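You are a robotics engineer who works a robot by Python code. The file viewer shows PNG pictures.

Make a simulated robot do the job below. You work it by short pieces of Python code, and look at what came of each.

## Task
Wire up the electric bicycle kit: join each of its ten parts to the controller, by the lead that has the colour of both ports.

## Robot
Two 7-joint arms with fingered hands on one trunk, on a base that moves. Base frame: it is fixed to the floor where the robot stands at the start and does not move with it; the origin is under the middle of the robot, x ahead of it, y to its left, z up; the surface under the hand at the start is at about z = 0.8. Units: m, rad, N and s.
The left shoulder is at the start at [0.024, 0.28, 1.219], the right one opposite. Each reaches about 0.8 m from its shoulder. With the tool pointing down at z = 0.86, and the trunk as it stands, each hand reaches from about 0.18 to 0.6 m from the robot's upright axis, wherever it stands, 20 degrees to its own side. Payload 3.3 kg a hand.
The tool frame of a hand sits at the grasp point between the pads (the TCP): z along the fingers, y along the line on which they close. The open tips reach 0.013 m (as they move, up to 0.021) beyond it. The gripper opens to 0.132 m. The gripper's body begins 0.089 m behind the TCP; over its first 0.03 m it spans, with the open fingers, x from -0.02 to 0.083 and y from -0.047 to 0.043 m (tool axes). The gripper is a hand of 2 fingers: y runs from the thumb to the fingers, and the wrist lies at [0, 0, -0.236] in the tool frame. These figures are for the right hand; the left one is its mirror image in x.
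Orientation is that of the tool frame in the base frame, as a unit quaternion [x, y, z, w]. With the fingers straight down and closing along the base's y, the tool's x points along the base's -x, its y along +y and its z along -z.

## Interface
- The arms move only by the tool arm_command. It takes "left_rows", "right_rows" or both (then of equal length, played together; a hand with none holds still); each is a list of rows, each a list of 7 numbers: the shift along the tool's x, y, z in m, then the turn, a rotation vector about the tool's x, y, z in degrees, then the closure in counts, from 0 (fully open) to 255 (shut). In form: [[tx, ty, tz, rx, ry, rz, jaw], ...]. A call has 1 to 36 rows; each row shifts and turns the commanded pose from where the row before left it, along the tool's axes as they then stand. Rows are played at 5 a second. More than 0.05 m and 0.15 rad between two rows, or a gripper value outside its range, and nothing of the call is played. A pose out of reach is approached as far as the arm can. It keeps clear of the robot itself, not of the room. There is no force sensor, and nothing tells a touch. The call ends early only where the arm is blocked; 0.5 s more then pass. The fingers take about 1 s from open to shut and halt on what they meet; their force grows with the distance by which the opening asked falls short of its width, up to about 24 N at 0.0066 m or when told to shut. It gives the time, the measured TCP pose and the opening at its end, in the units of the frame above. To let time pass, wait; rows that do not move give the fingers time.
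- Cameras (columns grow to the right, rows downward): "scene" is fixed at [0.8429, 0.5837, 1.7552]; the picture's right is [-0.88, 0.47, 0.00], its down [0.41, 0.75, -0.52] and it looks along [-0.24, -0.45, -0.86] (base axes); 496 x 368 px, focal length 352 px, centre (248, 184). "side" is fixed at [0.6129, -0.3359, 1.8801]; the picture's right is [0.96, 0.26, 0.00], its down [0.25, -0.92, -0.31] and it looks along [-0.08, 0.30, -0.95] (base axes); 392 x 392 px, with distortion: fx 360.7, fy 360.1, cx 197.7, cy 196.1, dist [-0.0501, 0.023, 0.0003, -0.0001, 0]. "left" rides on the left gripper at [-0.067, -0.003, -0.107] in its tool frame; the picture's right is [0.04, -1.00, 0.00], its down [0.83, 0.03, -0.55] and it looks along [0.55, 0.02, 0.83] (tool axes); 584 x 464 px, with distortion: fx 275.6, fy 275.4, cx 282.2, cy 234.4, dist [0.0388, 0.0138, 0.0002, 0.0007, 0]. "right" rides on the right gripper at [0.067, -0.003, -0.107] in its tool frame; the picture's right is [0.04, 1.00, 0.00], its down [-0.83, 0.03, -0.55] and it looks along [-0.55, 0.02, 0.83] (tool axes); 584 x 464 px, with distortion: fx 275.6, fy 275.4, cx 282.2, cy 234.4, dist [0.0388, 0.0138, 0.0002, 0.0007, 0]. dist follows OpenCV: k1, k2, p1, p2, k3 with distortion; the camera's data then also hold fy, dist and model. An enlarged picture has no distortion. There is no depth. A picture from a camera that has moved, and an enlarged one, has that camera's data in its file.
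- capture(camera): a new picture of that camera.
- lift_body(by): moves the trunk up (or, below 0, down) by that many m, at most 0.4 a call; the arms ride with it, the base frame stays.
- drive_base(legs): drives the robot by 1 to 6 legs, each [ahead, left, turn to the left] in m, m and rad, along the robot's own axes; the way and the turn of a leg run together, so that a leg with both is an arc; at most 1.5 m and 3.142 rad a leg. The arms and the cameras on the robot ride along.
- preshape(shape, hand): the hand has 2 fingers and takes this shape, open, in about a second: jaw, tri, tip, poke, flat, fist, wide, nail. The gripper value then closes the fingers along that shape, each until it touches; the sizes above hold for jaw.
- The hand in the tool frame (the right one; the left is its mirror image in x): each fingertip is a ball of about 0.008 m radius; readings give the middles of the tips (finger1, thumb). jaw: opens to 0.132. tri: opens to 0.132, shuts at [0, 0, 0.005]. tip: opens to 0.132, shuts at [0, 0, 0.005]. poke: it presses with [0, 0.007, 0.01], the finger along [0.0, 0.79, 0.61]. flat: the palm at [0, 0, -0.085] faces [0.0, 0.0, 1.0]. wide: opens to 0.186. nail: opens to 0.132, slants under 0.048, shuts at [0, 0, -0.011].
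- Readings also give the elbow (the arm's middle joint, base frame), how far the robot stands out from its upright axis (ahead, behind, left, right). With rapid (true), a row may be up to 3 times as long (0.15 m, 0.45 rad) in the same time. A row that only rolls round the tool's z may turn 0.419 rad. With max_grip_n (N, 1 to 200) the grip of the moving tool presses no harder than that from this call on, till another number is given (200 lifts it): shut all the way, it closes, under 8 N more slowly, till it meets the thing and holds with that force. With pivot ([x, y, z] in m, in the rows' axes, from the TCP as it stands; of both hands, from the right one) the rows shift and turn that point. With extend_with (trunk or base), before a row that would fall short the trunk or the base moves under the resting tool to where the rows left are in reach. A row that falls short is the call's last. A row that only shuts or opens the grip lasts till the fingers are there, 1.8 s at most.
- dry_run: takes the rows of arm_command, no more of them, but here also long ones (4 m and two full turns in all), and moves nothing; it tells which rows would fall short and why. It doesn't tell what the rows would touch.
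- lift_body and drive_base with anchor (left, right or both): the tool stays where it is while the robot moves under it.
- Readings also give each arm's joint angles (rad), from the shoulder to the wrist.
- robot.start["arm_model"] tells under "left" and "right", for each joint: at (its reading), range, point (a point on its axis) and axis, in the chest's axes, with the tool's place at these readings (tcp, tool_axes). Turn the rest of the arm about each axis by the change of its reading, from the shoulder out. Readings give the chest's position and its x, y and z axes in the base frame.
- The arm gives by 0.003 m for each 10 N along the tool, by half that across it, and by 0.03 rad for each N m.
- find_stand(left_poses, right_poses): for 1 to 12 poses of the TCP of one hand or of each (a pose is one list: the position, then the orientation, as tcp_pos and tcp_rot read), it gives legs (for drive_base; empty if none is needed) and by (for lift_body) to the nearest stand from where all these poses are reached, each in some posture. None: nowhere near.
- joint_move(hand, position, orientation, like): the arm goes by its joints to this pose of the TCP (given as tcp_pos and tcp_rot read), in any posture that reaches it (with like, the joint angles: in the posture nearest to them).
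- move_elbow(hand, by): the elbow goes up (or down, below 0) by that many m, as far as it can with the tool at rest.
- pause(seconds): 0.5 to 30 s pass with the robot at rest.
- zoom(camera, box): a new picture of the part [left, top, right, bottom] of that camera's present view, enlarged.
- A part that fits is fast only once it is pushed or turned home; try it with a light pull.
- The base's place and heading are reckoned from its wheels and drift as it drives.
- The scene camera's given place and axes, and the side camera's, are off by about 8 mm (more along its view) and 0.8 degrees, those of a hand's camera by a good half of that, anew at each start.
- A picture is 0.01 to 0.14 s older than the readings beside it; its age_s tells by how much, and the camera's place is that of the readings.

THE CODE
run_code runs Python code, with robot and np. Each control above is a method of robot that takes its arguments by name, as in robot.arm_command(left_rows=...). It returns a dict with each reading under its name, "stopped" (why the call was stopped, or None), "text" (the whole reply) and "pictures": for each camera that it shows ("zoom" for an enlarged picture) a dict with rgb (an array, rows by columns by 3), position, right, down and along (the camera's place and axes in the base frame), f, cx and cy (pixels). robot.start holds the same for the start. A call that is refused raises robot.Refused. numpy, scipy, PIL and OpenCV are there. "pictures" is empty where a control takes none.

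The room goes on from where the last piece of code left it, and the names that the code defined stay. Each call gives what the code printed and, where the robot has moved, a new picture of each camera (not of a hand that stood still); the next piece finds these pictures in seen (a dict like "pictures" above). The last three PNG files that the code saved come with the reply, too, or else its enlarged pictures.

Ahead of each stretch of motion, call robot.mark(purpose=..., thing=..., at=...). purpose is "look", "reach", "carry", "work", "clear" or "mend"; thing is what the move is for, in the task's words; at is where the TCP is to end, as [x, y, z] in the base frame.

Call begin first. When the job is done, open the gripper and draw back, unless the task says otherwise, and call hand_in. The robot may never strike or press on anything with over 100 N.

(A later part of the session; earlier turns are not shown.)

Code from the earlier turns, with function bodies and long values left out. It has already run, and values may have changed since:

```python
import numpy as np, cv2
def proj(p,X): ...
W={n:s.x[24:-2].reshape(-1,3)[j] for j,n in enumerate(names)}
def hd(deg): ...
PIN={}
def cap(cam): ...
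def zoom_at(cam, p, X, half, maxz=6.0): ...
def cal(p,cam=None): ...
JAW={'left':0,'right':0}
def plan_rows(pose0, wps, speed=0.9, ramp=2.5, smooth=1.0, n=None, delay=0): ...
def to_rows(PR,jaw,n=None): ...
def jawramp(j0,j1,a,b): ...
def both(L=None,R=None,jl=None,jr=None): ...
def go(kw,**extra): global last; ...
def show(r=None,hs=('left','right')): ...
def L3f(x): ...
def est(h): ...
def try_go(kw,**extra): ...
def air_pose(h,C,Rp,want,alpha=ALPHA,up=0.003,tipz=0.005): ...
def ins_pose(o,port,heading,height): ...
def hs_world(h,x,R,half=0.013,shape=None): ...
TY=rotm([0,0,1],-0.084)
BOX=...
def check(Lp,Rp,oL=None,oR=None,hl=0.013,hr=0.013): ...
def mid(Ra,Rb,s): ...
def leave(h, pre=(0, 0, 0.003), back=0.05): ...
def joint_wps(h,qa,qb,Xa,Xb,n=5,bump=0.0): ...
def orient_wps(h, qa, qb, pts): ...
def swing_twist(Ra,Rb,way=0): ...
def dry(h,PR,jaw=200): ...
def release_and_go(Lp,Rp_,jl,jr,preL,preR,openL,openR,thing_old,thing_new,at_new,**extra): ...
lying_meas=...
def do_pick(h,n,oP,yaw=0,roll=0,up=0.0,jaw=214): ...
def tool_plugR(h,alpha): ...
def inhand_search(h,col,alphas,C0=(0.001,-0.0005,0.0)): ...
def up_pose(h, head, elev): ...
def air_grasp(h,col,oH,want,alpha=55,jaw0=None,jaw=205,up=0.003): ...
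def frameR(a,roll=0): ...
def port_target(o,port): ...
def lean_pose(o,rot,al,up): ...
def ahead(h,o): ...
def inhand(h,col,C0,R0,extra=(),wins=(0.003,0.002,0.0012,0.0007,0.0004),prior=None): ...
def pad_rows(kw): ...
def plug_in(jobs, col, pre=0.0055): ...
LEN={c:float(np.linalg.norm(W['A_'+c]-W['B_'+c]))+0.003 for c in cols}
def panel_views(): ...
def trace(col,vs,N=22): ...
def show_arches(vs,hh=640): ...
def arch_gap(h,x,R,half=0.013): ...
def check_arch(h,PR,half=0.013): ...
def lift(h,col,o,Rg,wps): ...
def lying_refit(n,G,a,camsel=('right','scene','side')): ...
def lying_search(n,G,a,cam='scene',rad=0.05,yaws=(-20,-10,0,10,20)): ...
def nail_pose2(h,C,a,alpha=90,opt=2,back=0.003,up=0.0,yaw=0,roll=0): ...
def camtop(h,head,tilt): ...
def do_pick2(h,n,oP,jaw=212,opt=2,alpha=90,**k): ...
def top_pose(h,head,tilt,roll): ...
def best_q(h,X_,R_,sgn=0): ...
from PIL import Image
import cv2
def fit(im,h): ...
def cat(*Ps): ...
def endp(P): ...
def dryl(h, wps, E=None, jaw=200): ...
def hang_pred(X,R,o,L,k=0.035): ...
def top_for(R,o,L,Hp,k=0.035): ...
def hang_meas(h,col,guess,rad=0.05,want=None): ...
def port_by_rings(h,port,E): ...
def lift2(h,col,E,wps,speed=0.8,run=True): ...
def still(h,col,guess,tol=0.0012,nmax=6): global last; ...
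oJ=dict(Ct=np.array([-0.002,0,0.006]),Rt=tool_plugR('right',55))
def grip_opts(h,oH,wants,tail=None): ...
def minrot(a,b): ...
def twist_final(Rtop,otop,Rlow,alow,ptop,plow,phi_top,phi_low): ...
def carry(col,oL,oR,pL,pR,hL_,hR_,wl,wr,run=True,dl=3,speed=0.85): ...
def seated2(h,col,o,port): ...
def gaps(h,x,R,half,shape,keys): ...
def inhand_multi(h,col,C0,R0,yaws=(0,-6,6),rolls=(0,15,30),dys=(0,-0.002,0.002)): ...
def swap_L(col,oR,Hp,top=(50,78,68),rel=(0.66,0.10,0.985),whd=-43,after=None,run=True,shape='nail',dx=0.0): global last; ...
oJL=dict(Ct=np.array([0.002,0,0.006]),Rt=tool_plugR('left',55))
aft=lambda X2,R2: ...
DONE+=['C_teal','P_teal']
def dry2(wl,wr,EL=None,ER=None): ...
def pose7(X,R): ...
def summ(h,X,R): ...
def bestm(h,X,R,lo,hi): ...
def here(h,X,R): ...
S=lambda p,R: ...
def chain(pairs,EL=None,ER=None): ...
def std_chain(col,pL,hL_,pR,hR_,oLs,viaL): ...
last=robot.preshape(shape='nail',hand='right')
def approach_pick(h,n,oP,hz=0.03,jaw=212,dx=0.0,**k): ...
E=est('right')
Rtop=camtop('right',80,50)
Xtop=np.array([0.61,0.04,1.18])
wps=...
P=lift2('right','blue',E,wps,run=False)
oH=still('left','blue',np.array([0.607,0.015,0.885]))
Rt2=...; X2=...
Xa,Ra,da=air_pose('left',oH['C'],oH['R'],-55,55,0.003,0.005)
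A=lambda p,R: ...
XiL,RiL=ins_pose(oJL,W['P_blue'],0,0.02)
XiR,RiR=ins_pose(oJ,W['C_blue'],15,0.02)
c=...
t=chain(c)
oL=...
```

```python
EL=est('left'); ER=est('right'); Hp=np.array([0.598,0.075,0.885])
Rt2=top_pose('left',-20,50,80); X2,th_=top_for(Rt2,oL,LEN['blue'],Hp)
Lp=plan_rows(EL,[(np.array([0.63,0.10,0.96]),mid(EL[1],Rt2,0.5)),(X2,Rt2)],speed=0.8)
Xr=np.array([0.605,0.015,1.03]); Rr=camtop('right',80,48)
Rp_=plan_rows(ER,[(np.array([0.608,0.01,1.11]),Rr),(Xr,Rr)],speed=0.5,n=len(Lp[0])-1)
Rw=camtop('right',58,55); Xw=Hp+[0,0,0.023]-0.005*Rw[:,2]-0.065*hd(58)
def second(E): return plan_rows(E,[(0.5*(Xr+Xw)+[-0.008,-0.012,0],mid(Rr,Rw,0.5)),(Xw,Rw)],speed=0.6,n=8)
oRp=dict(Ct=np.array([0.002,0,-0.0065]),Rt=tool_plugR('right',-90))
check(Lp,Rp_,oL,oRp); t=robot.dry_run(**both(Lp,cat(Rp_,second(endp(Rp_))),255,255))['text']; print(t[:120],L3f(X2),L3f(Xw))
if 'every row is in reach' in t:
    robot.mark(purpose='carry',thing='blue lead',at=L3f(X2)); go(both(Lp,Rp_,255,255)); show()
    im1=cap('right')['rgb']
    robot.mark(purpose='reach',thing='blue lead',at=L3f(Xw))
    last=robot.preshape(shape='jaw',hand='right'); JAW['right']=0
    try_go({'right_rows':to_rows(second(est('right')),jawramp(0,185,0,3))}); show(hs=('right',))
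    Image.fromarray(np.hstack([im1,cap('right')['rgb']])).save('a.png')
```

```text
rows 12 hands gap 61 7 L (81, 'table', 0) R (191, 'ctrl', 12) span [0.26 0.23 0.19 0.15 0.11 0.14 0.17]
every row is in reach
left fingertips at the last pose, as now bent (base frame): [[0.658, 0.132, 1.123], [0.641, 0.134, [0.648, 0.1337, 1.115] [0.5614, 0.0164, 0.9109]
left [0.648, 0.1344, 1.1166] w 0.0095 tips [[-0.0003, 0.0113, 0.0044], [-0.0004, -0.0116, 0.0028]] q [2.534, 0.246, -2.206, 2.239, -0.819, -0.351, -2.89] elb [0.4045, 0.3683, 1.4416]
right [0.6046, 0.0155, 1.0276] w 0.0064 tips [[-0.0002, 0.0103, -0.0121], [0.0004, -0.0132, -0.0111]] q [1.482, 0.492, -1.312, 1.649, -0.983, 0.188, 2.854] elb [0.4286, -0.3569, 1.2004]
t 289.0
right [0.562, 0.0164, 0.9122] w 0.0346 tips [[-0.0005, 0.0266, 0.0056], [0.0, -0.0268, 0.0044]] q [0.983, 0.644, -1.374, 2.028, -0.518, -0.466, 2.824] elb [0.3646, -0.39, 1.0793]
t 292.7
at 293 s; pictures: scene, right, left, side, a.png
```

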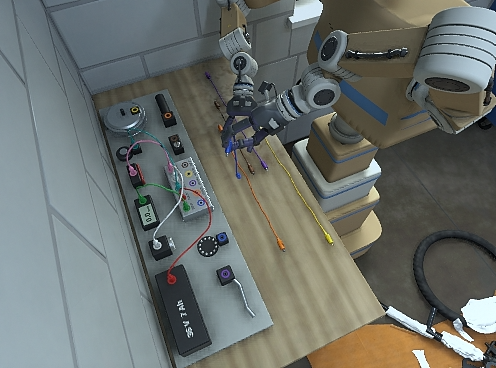

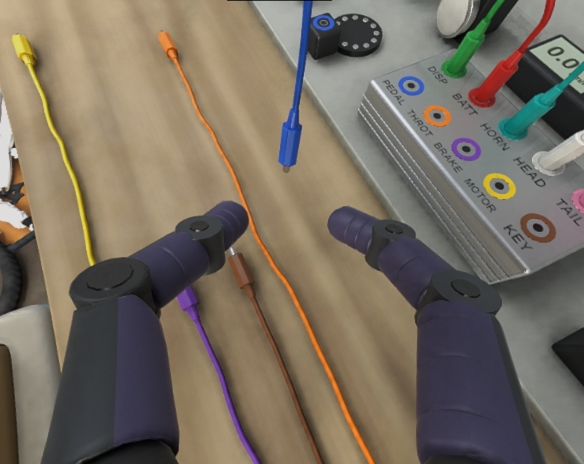

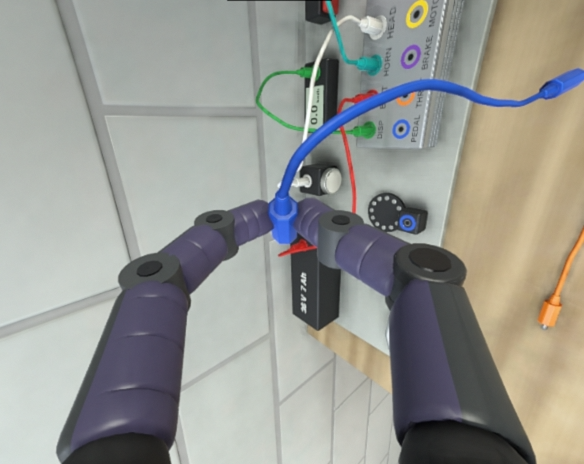

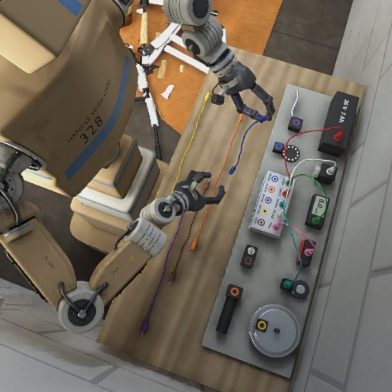

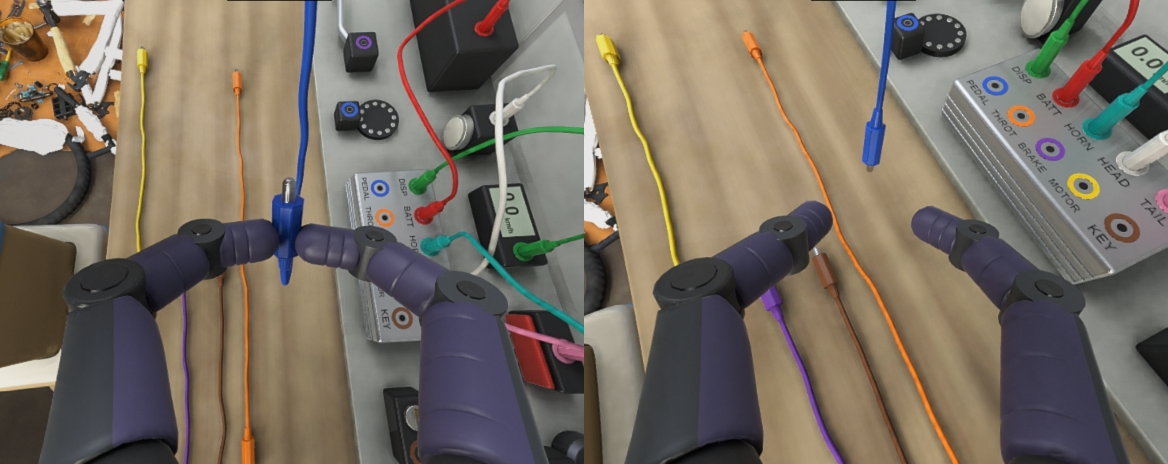

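```python
oH=still('right','blue',np.array([0.597,0.072,0.89]))
if oH:
    XiR,RiR=ins_pose(oJ,W['C_blue'],15,0.02)
    grip_opts('right',oH,(20,45,70,90),lambda X,R:[(XiR-0.07*hd(15)+[0,0,0.005],mid(R,RiR,0.7)),(XiR,RiR)])
    Image.fromarray(oH['im']).save('a.png')
```

```text
hanging blue score 0.79 [0.604 0.078 0.875] vs guess [  7.   6. -16.] tilt [-13.6 -14.8] flat 8 114 114 sd [ 0.1  0.2  0.3  5.   4.7 10.3]
hanging blue score 0.81 [0.604 0.078 0.875] vs guess [0. 0. 0.] tilt [-13.5 -14.8] flat 8 114 114 sd [ 0.1  0.2  0.3  5.   4.7 10.5]
20 5 [0.6018, 0.0793, 0.8811] [ 0.65 -0.08 -0.75] right hand would fall short: row 1 (row 1: the arm would meet the robot's body 65 table
45 52 [0.6033, 0.0766, 0.8814] [ 0.34  0.46 -0.82] right hand would fall short: row 1 (row 1: joint 5, 7 at its end (1 is at the shoulder) 69 table
90 98 [0.6063, 0.0757, 0.8809] [-0.25  0.64 -0.73] ok 52 ctrl
at 294 s; pictures: scene, side, a.png
```

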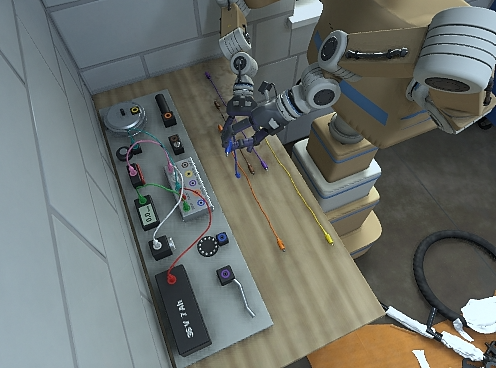

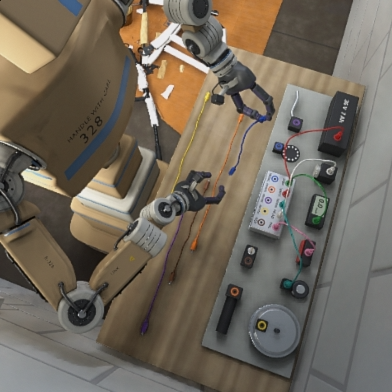

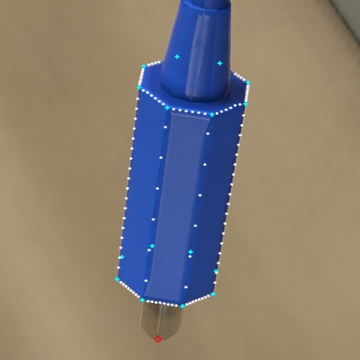

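```python
oR=None
for al in (58,61,64):
    Xa,Ra,da=air_pose('right',oH['C'],oH['R'],50,al,0.003,0.005); oo=dict(Ct=oJ['Ct'],Rt=tool_plugR('right',al)); XiR,RiR=ins_pose(oo,W['C_blue'],15,0.02)
    P=plan_rows(oH['E'],[(Xa-0.028*da+[0,0,0.006],Ra,0.7),(Xa,Ra,0.35)],ramp=2); P2=plan_rows(endp(P),[(XiR-0.07*hd(15)+[0,0,0.005],mid(Ra,RiR,0.7)),(XiR,RiR)])
    t=dry('right',cat(P,P2)); print(al,t)
    if t=='ok':
        oR=air_grasp('right','blue',oH,50,al,jaw=200); break
if oR: Image.fromarray(oR['im']).save('a.png'); print(oR['closed']); show()
```

```text
58 ok
right in tool [-3.5  1.3  6.7] alpha 57.7 out 0.0 ahead/below [-0.9  3.8] fit 121 127
heading 52 nudge [-0.9  1.3  0.1]
width 0.0087 [[-0.0004, 0.0117, 0.005], [0.0002, -0.0106, 0.0036]]
right in tool [-2.   0.6  5.9] alpha 58.1 out -0.9 ahead/below [0.4 2.5] fit 85 92
True
left [0.6467, 0.1349, 1.116] w 0.0088 tips [[-0.0007, 0.0109, 0.0054], [0.0008, -0.0112, 0.0039]] q [2.532, 0.246, -2.208, 2.238, -0.819, -0.353, -2.89] elb [0.4092, 0.3704, 1.4439]
right [0.603, 0.0758, 0.8811] w 0.0087 tips [[-0.0004, 0.0117, 0.005], [0.0002, -0.0106, 0.0036]] q [0.843, 0.059, -0.857, 1.538, -1.251, -0.827, 2.906] elb [0.3978, -0.2394, 1.0363]
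t 297.8
at 298 s; pictures: scene, right, side, a.png
```

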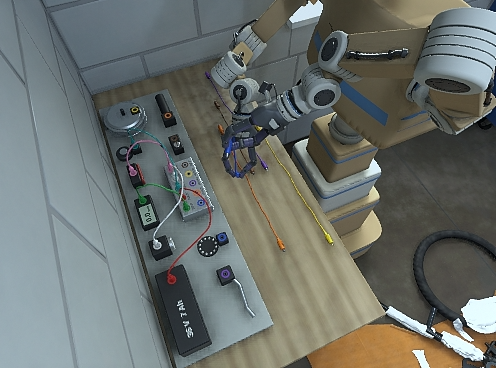

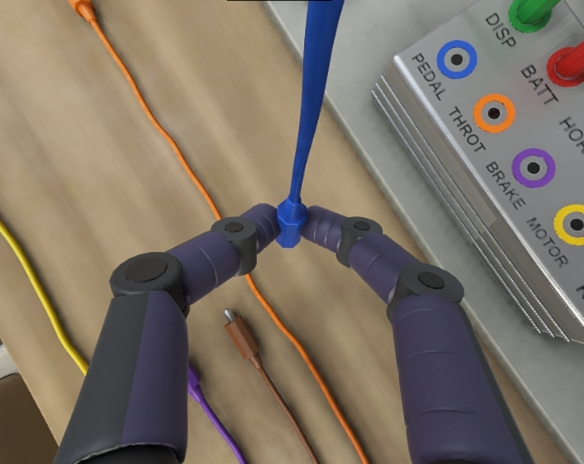

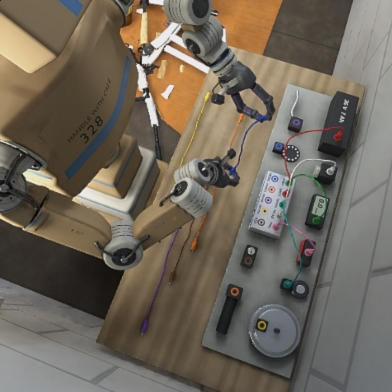

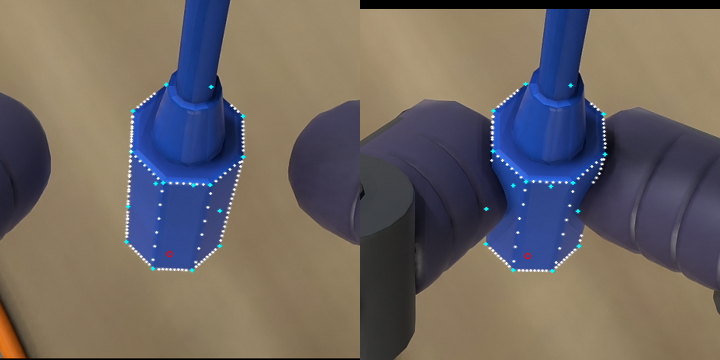

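```python
for hl_,hr_ in ((-10,20),(-20,15),(-15,25),(-25,25)):
    a=ins_pose(oL,W['P_blue'],hl_,-0.01); b=ins_pose(oR,W['C_blue'],hr_,-0.01); print(hl_,hr_,end=' '); check((a[0][None],a[1][None]),(b[0][None],b[1][None])); print('   ',best_q('left',*a,-1),best_q('right',*b,1))
wl=lambda E,X,R:[(np.array([0.65,0.19,1.01]),mid(E[1],R,0.55)),(X-0.055*hd(-15)+[0,0,0.02],R),(X-0.025*hd(-15)+[0,0,0.002],R,0.7)]
wr=lambda E,X,R:[(X-0.08*hd(20)+[0,0,0.006],mid(E[1],R,0.7)),(X-0.035*hd(20)+[0,0,0.0],R,0.7)]
carry('blue',oL,oR,'P_blue','C_blue',-15,20,wl,wr,run=False,dl=0)
Image.fromarray(np.zeros((8,8,3),np.uint8)).save('a.png')
```

```text
-10 20 rows 0 hands gap 27 0 L (6, 'pedal', 0) R (7, 'ctrl', 0) span 
    (array([ 1.45,  0.54, -2.24,  1.75, -0.09, -1.  , -2.59]), np.float64(0.33), array([0.49, 0.44, 1.17])) (array([ 0.89, -0.06, -1.4 ,  1.13,  0.06, -0.81,  2.64]), np.float64(0.34), array([ 0.4 , -0.19,  1.04]))
-20 15 rows 0 hands gap 32 0 L (6, 'pedal', 0) R (7, 'ctrl', 0) span 
    (array([ 1.51,  0.59, -2.37,  1.75,  0.15, -0.79, -2.81]), np.float64(0.19), array([0.48, 0.46, 1.18])) (array([ 0.85, -0.12, -1.38,  1.08,  0.18, -0.87,  2.56]), np.float64(0.28), array([ 0.39, -0.18,  1.04]))
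-15 25 rows 0 hands gap 36 0 L (6, 'pedal', 0) R (7, 'ctrl', 0) span 
    (array([ 1.46,  0.58, -2.28,  1.76,  0.05, -0.9 , -2.74]), np.float64(0.26), array([0.48, 0.46, 1.18])) (array([ 0.88, -0.02, -1.35,  1.15, -0.02, -0.72,  2.6 ]), np.float64(0.38), array([ 0.4 , -0.21,  1.04]))
-25 25 rows 0 hands gap 46 0 L (6, 'pedal', 0) R (7, 'ctrl', 0) span 
    (array([ 1.54,  0.6 , -2.45,  1.73,  0.23, -0.68, -2.86]), np.float64(0.12), array([0.48, 0.47, 1.19])) (array([ 0.87, -0.02, -1.33,  1.15, -0.01, -0.72,  2.57]), np.float64(0.38), array([ 0.39, -0.21,  1.04]))
rows 16 hands gap 32 16 L (36, 'pedal', 16) R (29, 'C_green', 16) span [0.23 0.22 0.19 0.16 0.15 0.14 0.14 0.13 0.12]
left arch gap 49 red 16 end 49
right arch gap 27 red 16 end 27
every row is in reach
left
at 298 s; pictures: scene, side, a.png
```

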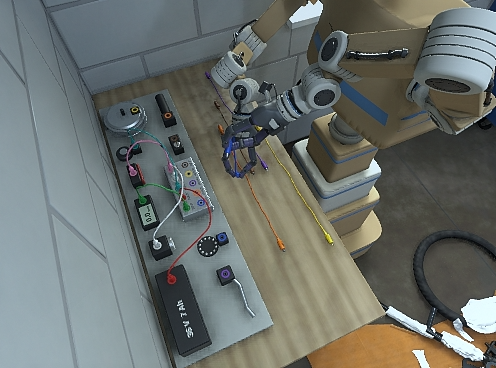

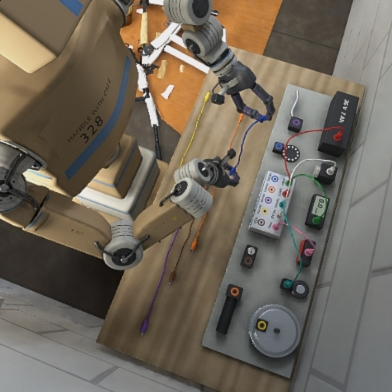

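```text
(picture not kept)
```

```python
hh=carry('blue',oL,oR,'P_blue','C_blue',-15,20,wl,wr,dl=0)
```

```text
rows 16 hands gap 32 16 L (36, 'pedal', 16) R (29, 'C_green', 16) span [0.23 0.22 0.19 0.16 0.15 0.14 0.14 0.13 0.12]
left arch gap 49 red 16 end 49
right arch gap 27 red 16 end 27
every row is in reach
left 
left [0.7251, 0.2148, 0.8883] w 0.0088 tips [[-0.0007, 0.0109, 0.0054], [0.0008, -0.0112, 0.0039]] q [1.557, 0.632, -2.225, 1.885, -0.11, -0.937, -2.658] elb [0.4805, 0.4693, 1.1929]
right [0.7318, 0.0968, 0.9004] w 0.0088 tips [[-0.0004, 0.0117, 0.005], [0.0002, -0.0106, 0.0036]] q [0.853, -0.045, -1.257, 1.269, 0.04, -0.916, 2.501] elb [0.3947, -0.2003, 1.0312]
t 302.4
P_blue ring n 181 rms 0.027 s 1.0145 vs map [ 0.98 -1.07  2.34]
left in tool [1.93 0.48 4.88] alpha 57.0 out -0.9 fit 85 89 sd [ 0.03  0.14  0.33  3.59  2.12 10.55] tilt [-1.8  1.2] tip-port [-1.19 -0.34 20.22]
C_blue ring n 199 rms 0.027 s 1.0096 vs map [-0.05  0.36  1.5 ]
right in tool [-1.8   0.58  5.67] alpha 58.2 out -1.2 fit 81 90 sd [ 0.14  0.1   0.34  2.93  3.5  12.2 ] tilt [-0.2  0.2] tip-port [ 0.6   0.08 19.4 ]
at 302 s; pictures: scene, right, left, side, a.png
```

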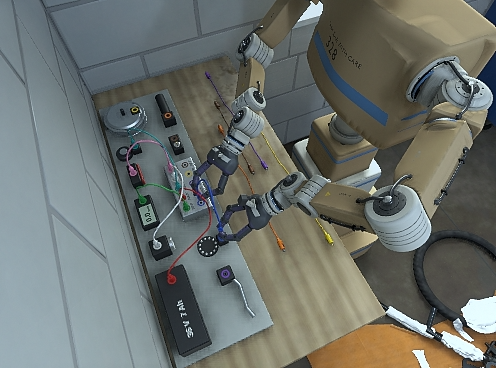

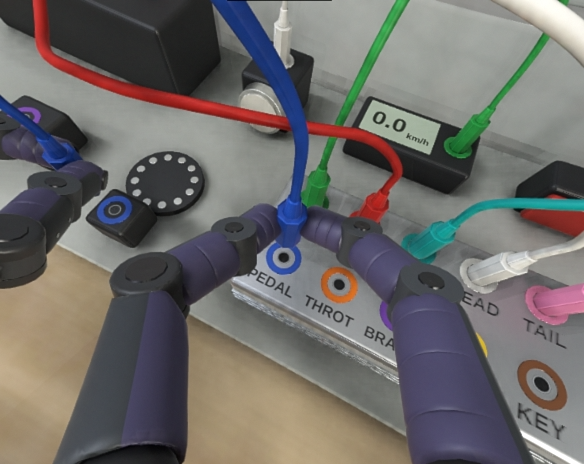

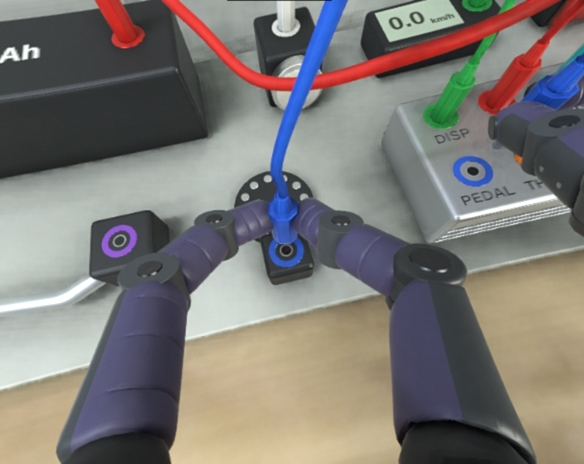

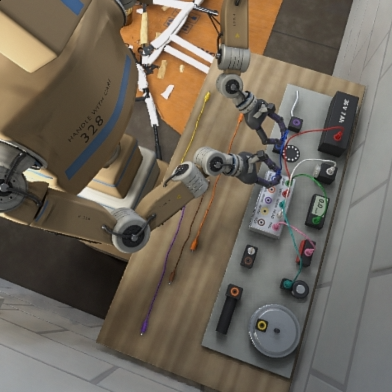

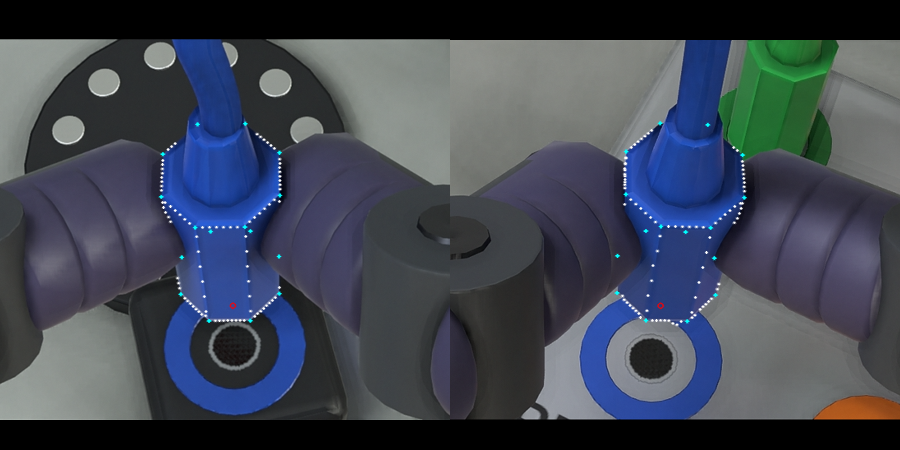

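```python
hL,hR=hh
ok=plug_in({'left':(hL,'P_blue',-15),'right':(hR,'C_blue',20)},'blue'); print(ok); show()
if ok: Image.fromarray(np.hstack([seated2('left','blue',hL,'P_blue'),seated2('right','blue',hR,'C_blue')])).save('a.png')
```

```text
left in tool [1.8 0.6 4.7] alpha 57.0 out -0.3 ahead/below [-0.9  1.5] fit 88 90
  entered? P_blue off [-0.8  0.6 -0.1] slip 0.2 tilt [0.  0.8]
right in tool [-1.8  0.6  5.6] alpha 59.9 out -1.4 ahead/below [0.2 1.7] fit 89 93
  entered? C_blue off [-0.4 -1.2  0.1] slip 0.1 tilt [-1.5 -0.4]
  moved left [-1.  -1.2 -8.2]
P_blue gap mm 0.98 fit 86 89 rings 1 tilt [0.3 0.3]
  moved right [-0.9  1.4 -8. ]
C_blue gap mm -0.18 fit 67 69 rings 1 tilt [2.1 0.9]
True
left [0.7234, 0.2154, 0.8565] w 0.0092 tips [[0.0, 0.0106, 0.0042], [-0.0003, -0.0113, 0.0025]] q [1.477, 0.578, -2.339, 1.792, 0.169, -0.949, -2.777] elb [0.4819, 0.4543, 1.1691]
right [0.7297, 0.0964, 0.8694] w 0.0091 tips [[-0.0004, 0.0117, 0.005], [0.0003, -0.0088, 0.0032]] q [0.836, -0.059, -1.335, 1.169, 0.119, -0.822, 2.508] elb [0.3884, -0.1957, 1.027]
t 305.3
left in tool [1.3 0.7 4.5] alpha 56.9 out -0.8 ahead/below [0.1 1.8] fit 81 92
no ring; base-map [-0.6 -0.8  1.3]
right in tool [-1.   0.8  5.5] alpha 55.5 out -0.9 ahead/below [0.6 1.6] fit 68 70
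C_blue ring n 51 s 0.966 base-ring [-2.22 -0.48  4.39] base-X [-0.14 -0.05  0.  ] ring-map [ 2.   0.8 -3.3] tilt [3.3 1. ]
at 305 s; pictures: scene, right, left, side, a.png
```

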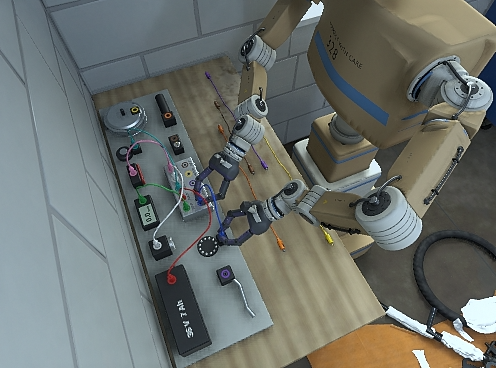

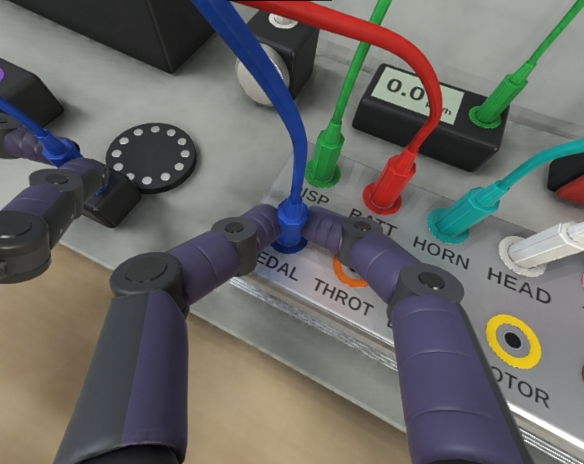

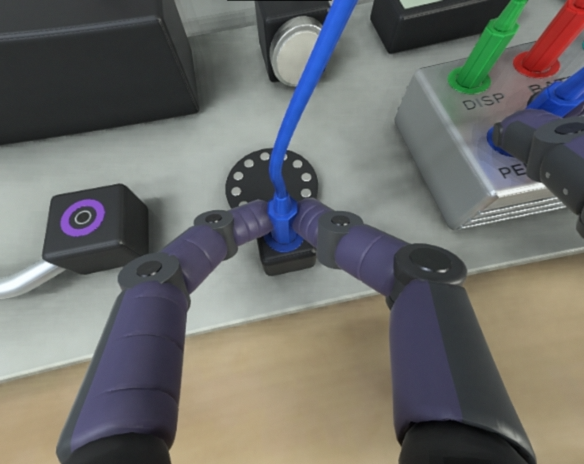

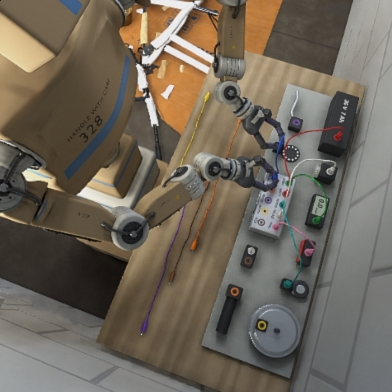

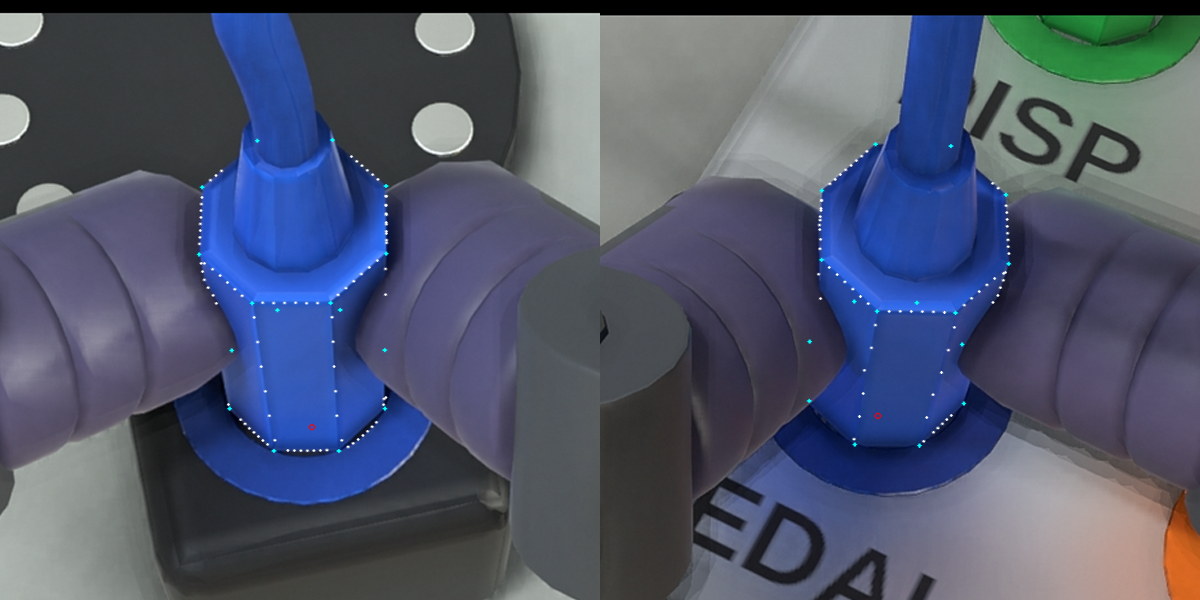

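```python
DONE+=['C_blue','P_blue']
def to_pick(n,XwR,hR=55,hz=0.07,backL=0.05,backR=0.05,preL=(0.001,0,0.004),preR=(0.001,0,0.004),vias=None,viaR=None,slowL=False,slowR=False,dlyL=0):
    (EL,wl_)=leave('left',back=backL); (ER,wr_)=leave('right',back=backR)
    EL=(EL[0]+preL,EL[1]); ER=(ER[0]+preR,ER[1]); Xp,Rg=nail_pose2('left',W[n],PIN[n],90,2); Xh=Xp+[0,0,hz]; RwR=camtop('right',hR,55); XwR=np.array(XwR)
    def first(E,w,slow):
        d=w[0]-E[0]; d[2]=0; d/=np.linalg.norm(d); return ([(E[0]+0.02*d+[0,0,0.004],E[1],0.3)] if slow else [])+[w]
    Rp_=plan_rows(ER,first(ER,wr_,slowR)+(viaR or [(0.5*(wr_[0]+XwR)+[-0.015,0,0.015],mid(ER[1],RwR,0.5))])+[(XwR,RwR)],speed=0.85)
    b=wl_[0]; h0=np.degrees(np.arctan2(EL[1][1,2],EL[1][0,2])); pt=lambda s,up:b*(1-s)+Xh*s+[0,0,up]
    V=vias or [[(pt(0.4,0.02),camtop('left',h0+20,30)),(pt(0.8,0.015),camtop('left',55,6))],[(pt(0.4,0.02),camtop('left',h0,25)),(pt(0.8,0.015),camtop('left',35,3))],
       [(pt(0.3,0.02),camtop('left',min(h0,-35),45)),(pt(0.7,0.02),camtop('left',5,5))],[(pt(0.3,0.02),camtop('left',-50,50)),(pt(0.7,0.02),camtop('left',0,3))],[(pt(0.3,0.02)+[0,0.05,0],camtop('left',-50,50)),(pt(0.7,0.02)+[0,0.03,0],camtop('left',0,3))]]
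    for i,v in enumerate(V):
        Lp=plan_rows(EL,first(EL,wl_,slowL)+v+[(Xh,Rg)],delay=dlyL)
        if len(Lp[0])>34: print(i,'long'); continue
        L2=cat(Lp,plan_rows(endp(Lp),[(Xp,Rg)],ramp=0.5)); t=robot.dry_run(**both(L2,Rp_,200,200))['text']; ok='every row is in reach' in t; print(i,len(Lp[0])-1,'ok' if ok else t[:130])
        if ok: check(Lp,Rp_,hl=0.018,hr=0.018); check_arch('left',Lp); check_arch('right',Rp_); return Lp,Rp_,Xh
pl=to_pick('A_brown',(0.565,-0.085,0.935),dlyL=1)
Image.fromarray(np.zeros((8,8,3),np.uint8)).save('a.png')
```

```text
0 21 ok
rows 21 hands gap 25 0 L (2, 'P_blue', 0) R (3, 'C_blue', 0) span 
left arch gap 69 red 0 end 160
right arch gap 33 green 0 end 180
at 305 s; pictures: scene, side, a.png
```

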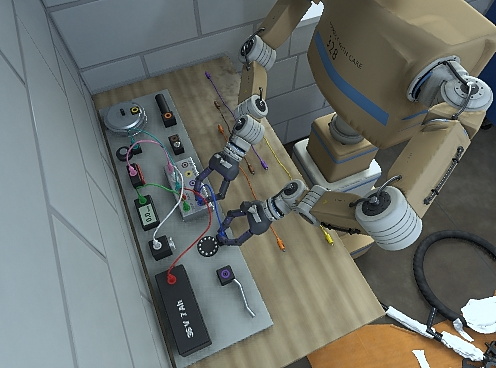

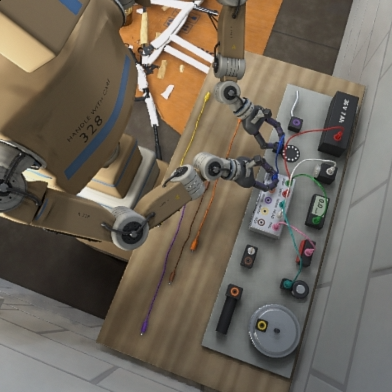

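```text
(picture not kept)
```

```python
print(best_q('right',np.array([0.565,-0.085,0.935]),camtop('right',55,55),1),best_q('right',np.array([0.575,-0.075,0.935]),camtop('right',28,55),1))
pl=to_pick('A_brown',(0.575,-0.085,0.935),hR=28,dlyL=1)
if pl:
    Lp,Rp_,Xh=pl
    r=release_and_go(Lp,Rp_,205,jawramp(210,185,4,8),(0.001,0,0.004),(0.001,0,0.004),205,210,'blue lead','brown lead',Xh)
    if r:
        show(); oP=lying_meas('left','A_brown'); EL=est('left'); ER=est('right')
        P,r_=hs_world('left',*EL,0.074,'nail'); Q,s_=hs_world('right',*ER,0.026); g=(np.linalg.norm(P[:,None]-Q[None],axis=2)-r_[:,None]-s_[None]).min(); print('gap when open',g)
        if g>0.015: last=robot.preshape(shape='nail',hand='left'); JAW['left']=0
        vs=panel_views(); trace('blue',vs); trace('red',vs); im=show_arches(vs); (im if hasattr(im,'save') else Image.fromarray(im)).save('a.png')
```

```text
(array([ 0.52,  0.74, -0.58,  2.08, -0.99, -0.34,  2.69]), np.float64(0.31), array([ 0.28, -0.42,  1.04])) (array([ 0.19,  0.26, -0.27,  2.26, -1.12, -1.07,  2.7 ]), np.float64(0.25), array([ 0.24, -0.29,  0.95]))
0 21 ok
rows 21 hands gap 25 0 L (2, 'P_blue', 0) R (3, 'C_blue', 0) span 
left arch gap 69 red 0 end 160
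right arch gap 33 green 0 end 175
left [0.5357, 0.037, 0.8677] w 0.0258 tips [[0.0002, 0.0208, 0.0049], [0.0004, -0.0212, 0.0057]] q [1.649, -0.197, -1.883, 1.295, -1.271, 0.145, -0.065] elb [0.4892, 0.228, 1.2292]
right [0.5733, -0.0852, 0.9299] w 0.0375 tips [[0.0005, 0.0261, 0.0045], [-0.0002, -0.0273, 0.0039]] q [0.489, 0.646, -0.766, 2.299, -0.798, -1.025, 2.985] elb [0.2834, -0.391, 1.012]
t 312.1
A_brown vs map [-0.12  0.11  0.82] yaw 0.2 83 84
gap when open 0.044049128202364896
blue cost 4 apex [0.715 0.151 0.978] quarter [0.72  0.103 0.946] mid [0.716 0.163 0.976] 3q [0.725 0.204 0.934]
red cost 22 apex [0.847 0.254 0.951] quarter [0.746 0.11  0.947] mid [0.752 0.209 0.939] 3q [0.83  0.247 0.948]
at 313 s; pictures: scene, right, left, side, a.png
```

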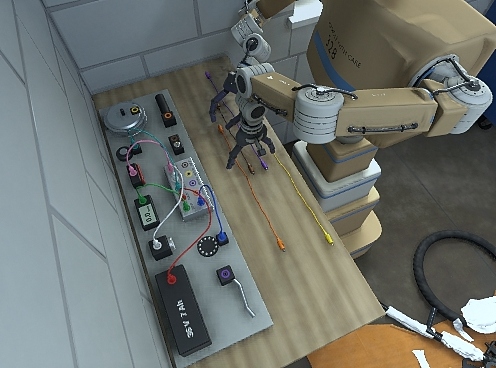

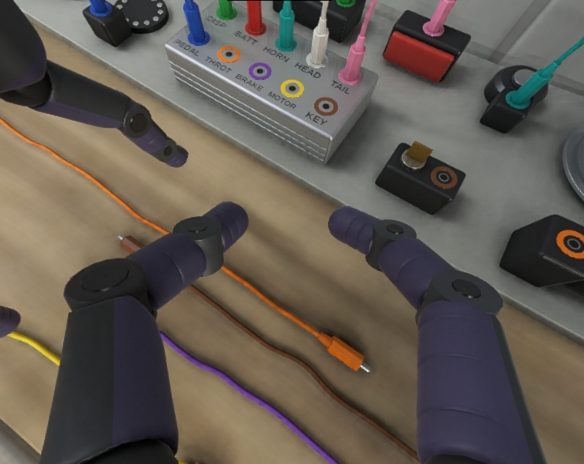

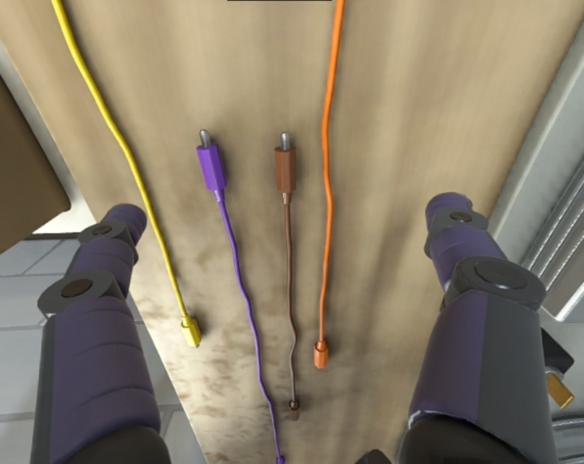

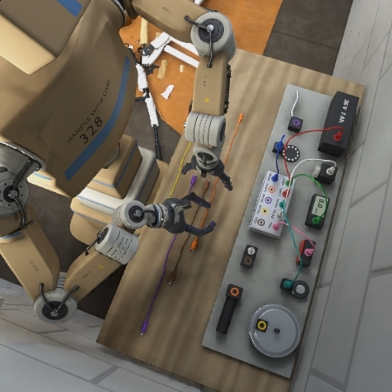

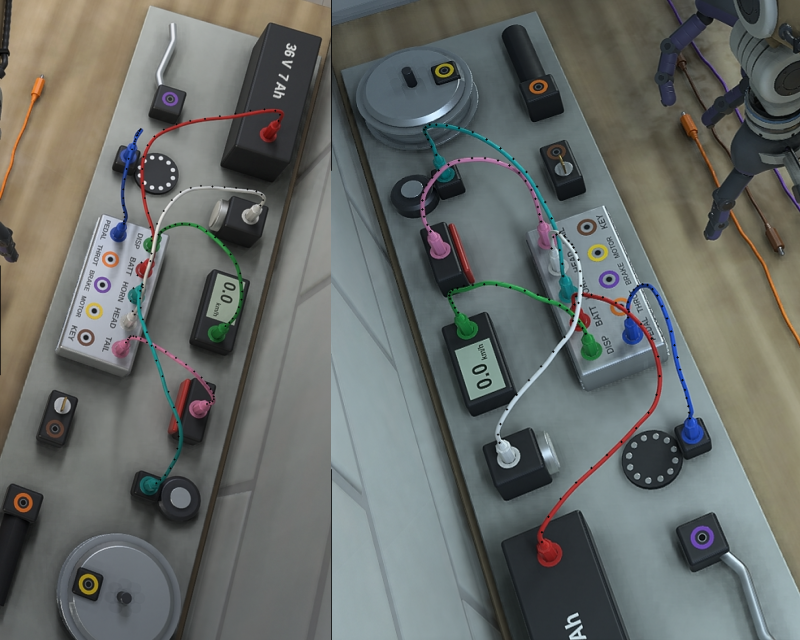

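```python
def approach_pick(h,n,oP,hz=0.03,jaw=212):
    a=oP['R'][:,2].copy(); a[2]=0; a/=np.linalg.norm(a); Xp,Rg=nail_pose2(h,oP['C'],a,90,2)
    robot.mark(purpose='reach',thing=n[2:]+' lead',at=L3f(Xp))
    P=plan_rows(est(h),[(Xp+[0,0,hz],Rg)],speed=0.2,ramp=1.5,n=6)
    r=try_go({h+'_rows':to_rows(P,jaw)+[[0]*6+[float(jaw)]]})
    if not r: return None
    if r[h+'_width']>0.026: r=go({h+'_rows':[[0]*6+[float(jaw)]]})
    print('width',r[h+'_width'],r[h+'_fingertips']); return lying_meas(h,n)
oP=approach_pick('left','A_brown',oP,jaw=214)
if oP and oP['inl']>0.85*oP['n'] and abs(last['left_width']-0.021)<0.004:
    oL,Xp,Rg=do_pick2('left','A_brown',oP,jaw=214,opt=2,up=-0.0005); Image.fromarray(oL['im']).save('a.png'); show(hs=('left',))
```

```text
width 0.0203 [[-0.0004, 0.0144, -0.0115], [-0.0005, -0.02, -0.0116]]
A_brown vs map [-0.1  -0.81  0.26] yaw 0.3 84 84
pinch: width 0.0087 [[-0.0004, 0.0116, -0.0108], [-0.0004, -0.0139, -0.0121]] off [0.8 0.2 0.4]
left in tool [-3.6 -0.6 -7.1] alpha -92.5 out -0.8 ahead/below [4.5 3. ] fit 60 66
left [0.5372, 0.0355, 0.8006] w 0.0087 tips [[-0.0004, 0.0116, -0.0108], [-0.0004, -0.0139, -0.0121]] q [1.499, -0.25, -1.997, 1.148, -1.168, 0.072, -0.127] elb [0.4839, 0.2158, 1.1809]
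t 318.2
at 318 s; pictures: scene, left, side, a.png
```

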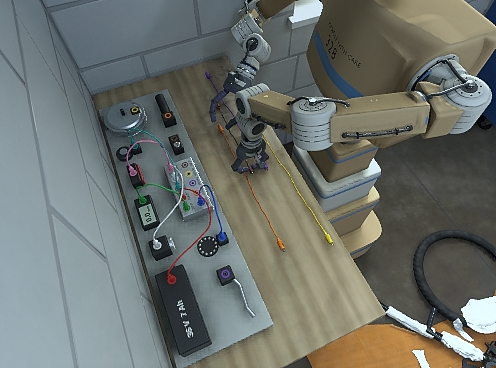

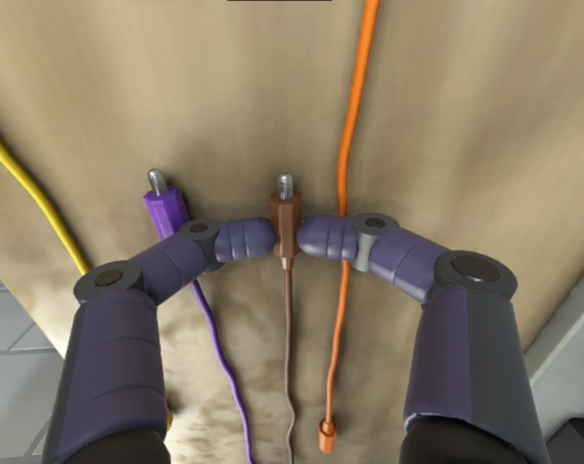

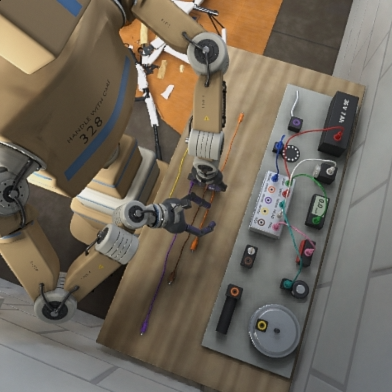

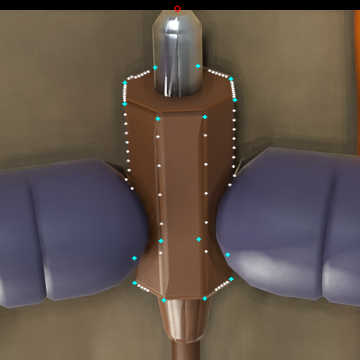

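```python
def lift_both(col,E,wps,XwR,hR=52,frac=0.5,run=True,speed=0.8):
    P=plan_rows((E[0]+[0,0,0.04],E[1]),wps,ramp=2,speed=speed); up=(E[0]+np.outer(np.arange(6),[0,0,0.008]),np.repeat(E[1][None],6,0)); Lp=cat(up,P); n=len(Lp[0])-1
    Rp_=None
    if XwR is not None:
        ER=est('right'); Rp_=plan_rows(ER,[(np.array(XwR),camtop('right',hR,55))],speed=0.5,delay=int(n*frac),n=n); check(Lp,Rp_,hr=0.026)
    kw=both(Lp,Rp_,255,185); n=len(kw['left_rows'])
    parts=[kw] if n<=36 else [{k:v[:5] for k,v in kw.items()},{k:v[5:] for k,v in kw.items()}]
    test=kw if n<=36 else both(cat((up[0][[0,5]],up[1][[0,5]]),P),None if Rp_ is None else (np.vstack([Rp_[0][:1],Rp_[0][5:]]),np.concatenate([Rp_[1][:1],Rp_[1][5:]])),255,185)
    t=robot.dry_run(**test)['text']
    if 'every row is in reach' not in t: print('NOT RUN',n,t[:200]); return None
    if not run: return True
    robot.mark(purpose='carry',thing=col+' lead',at=L3f(wps[-1][0]))
    for k in parts: r=go(k)
    return r
Rtop=camtop('left',-20,45); Xtop=np.array([0.585,0.105,1.175])
for wps in ([(np.array([0.55,0.07,0.92]),camtop('left',50,8)),(np.array([0.578,0.10,1.045]),camtop('left',5,28)),(Xtop-[0,0,0.04],camtop('left',-15,40),0.26),(Xtop,Rtop,0.4)],
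            [(np.array([0.55,0.08,0.92]),camtop('left',40,5)),(np.array([0.578,0.11,1.045]),camtop('left',-5,25)),(Xtop-[0,0,0.04],camtop('left',-17,38),0.26),(Xtop,Rtop,0.4)]):
    r=lift_both('brown',oL['E'],wps,(0.51,0.045,0.91),frac=0.6)
    if r: break
if r: show(); Image.fromarray(cap('right')['rgb']).save('a.png')
```

```text
rows 35 hands gap 40 5 L (3, 'table', 0) R (99, 'table', 35) span 
left [0.584, 0.1065, 1.1741] w 0.0059 tips [[-0.0004, 0.0116, -0.0108], [0.0002, -0.0126, -0.0119]] q [2.555, 0.262, -1.773, 2.22, -1.169, -0.009, -1.37] elb [0.3908, 0.3704, 1.4575]
right [0.5123, 0.0463, 0.9094] w 0.0375 tips [[0.0005, 0.0261, 0.0045], [-0.0002, -0.0273, 0.0039]] q [0.459, 0.435, -0.904, 2.196, -0.761, -0.871, 2.642] elb [0.2934, -0.3345, 0.9784]
t 326.2
at 326 s; pictures: scene, right, left, side, a.png
```

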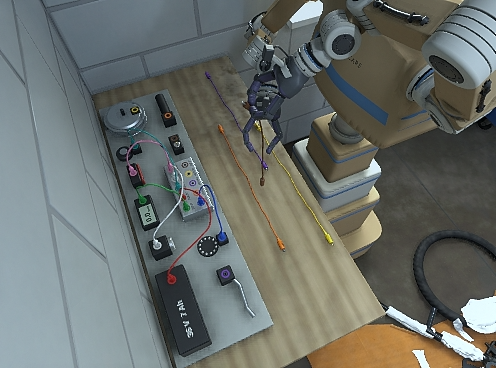

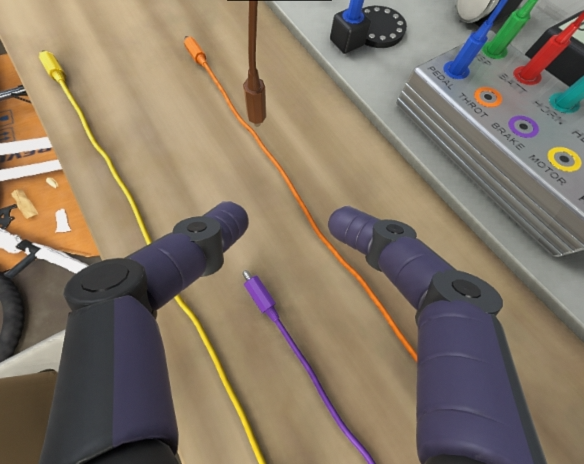

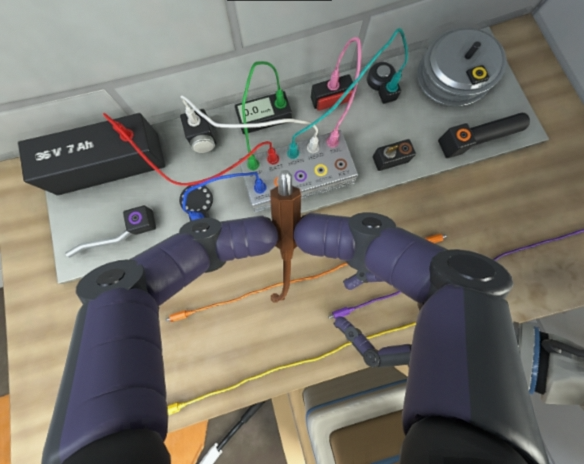

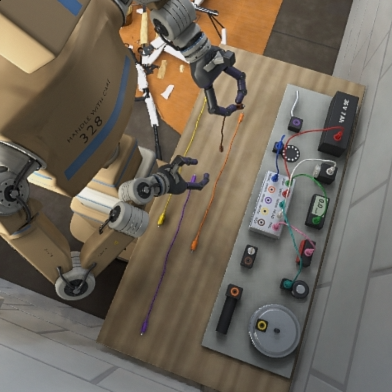

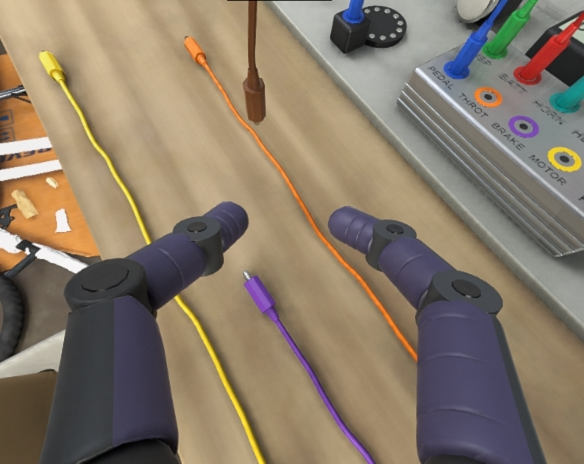

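```python
print({k:(np.round(BOX[k][0],4).tolist(),np.round(BOX[k][1],4).tolist()) for k in('key','lock')},np.round(W['P_brown']@TY,4))
for hh_ in (0,15,30,40,50,60):
    X_,R_=ins_pose(oJ,W['P_brown'],hh_,-0.01); print(hh_,[gaps('right',X_,R_,hf,'jaw',('key','throt','ctrl')) for hf in(0.012,0.017)],best_q('right',X_,R_,1))
K=TY@((BOX['key'][0]+BOX['key'][1])/2); K[2]=0.855
ims=[]
for cam in('side','scene'):
    z=cal(zoom_at(cam,cal(cap(cam),cam),K,0.035),cam); im=z['rgb'].copy(); lo,hi=BOX['key']
    for x in(lo[0],hi[0]):
        for y in(lo[1],hi[1]):
            u=proj(z,TY@np.array([x,y,hi[2]])); cv2.circle(im,(int(u[0]),int(u[1])),2,(255,0,0),-1)
    ims.append(fit(im,500))
oH=still('right','brown',np.array([0.555,0.125,0.88]))
if oH:
    grip_opts('right',oH,(25,50,75)); ims.append(fit(oH['im'],500))
Image.fromarray(np.hstack(ims)).save('a.png')
```

```text
{'key': ([0.7201, -0.0816, 0.7], [0.7261, -0.0636, 0.868]), 'lock': ([0.7046, -0.121, 0.7], [0.7406, -0.055, 0.844])} [ 0.722 -0.104  0.844]
0 [{'key': -0.2, 'throt': 35.2, 'ctrl': 54.5}, {'key': -3.9, 'throt': 32.7, 'ctrl': 52.2}] (array([ 0.43,  0.36, -0.8 ,  1.67,  0.21, -0.98,  2.19]), np.float64(0.76), array([ 0.29, -0.31,  0.98]))
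15 [{'key': 2.8, 'throt': 30.3, 'ctrl': 67.5}, {'key': -1.2, 'throt': 28.4, 'ctrl': 64.8}] (array([ 0.4 ,  0.43, -0.56,  1.66, -0.34, -0.76,  2.32]), np.float64(0.68), array([ 0.28, -0.34,  0.98]))
30 [{'key': 4.8, 'throt': 28.1, 'ctrl': 77.5}, {'key': 2.7, 'throt': 26.6, 'ctrl': 73.4}] (array([ 0.46,  0.45, -0.4 ,  1.51, -0.72, -0.5 ,  2.27]), np.float64(0.73), array([ 0.3 , -0.35,  1.  ]))
40 [{'key': 6.6, 'throt': 27.7, 'ctrl': 78.8}, {'key': 5.6, 'throt': 26.5, 'ctrl': 75.2}] (array([ 0.63,  0.57, -0.61,  1.37, -0.76, -0.23,  2.31]), np.float64(0.69), array([ 0.32, -0.38,  1.03]))
50 [{'key': 8.6, 'throt': 28.0, 'ctrl': 80.3}, {'key': 8.6, 'throt': 27.4, 'ctrl': 77.4}] (array([ 0.84,  0.62, -0.88,  1.18, -0.77,  0.07,  2.29]), np.float64(0.69), array([ 0.35, -0.39,  1.07]))
60 [{'key': 10.7, 'throt': 30.2, 'ctrl': 82.1}, {'key': 11.5, 'throt': 30.3, 'ctrl': 80.0}] (array([ 1.07,  0.59, -1.24,  0.94, -0.74,  0.42,  2.26]), np.float64(0.73), array([ 0.38, -0.38,  1.11]))
hanging brown score 0.69 [0.552 0.128 0.883] vs guess [-3.  3.  3.] tilt [1.7 0.8] flat 28 119 122 sd [ 0.2  0.3  0.3  4.7  2.7 10.8]
hanging brown score 0.69 [0.552 0.128 0.883] vs guess [-0. -0.  0.] tilt [1.8 0.9] flat 28 118 122 sd [ 0.2  0.2  0.4  3.5  4.6 10.6]
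25 28 [0.5486, 0.1257, 0.8892] [ 0.74  0.39 -0.54] ok 79 table
75 73 [0.551, 0.1237, 0.8892] [ 0.26  0.79 -0.55] ok 78 table
at 328 s; pictures: scene, side, a.png
```

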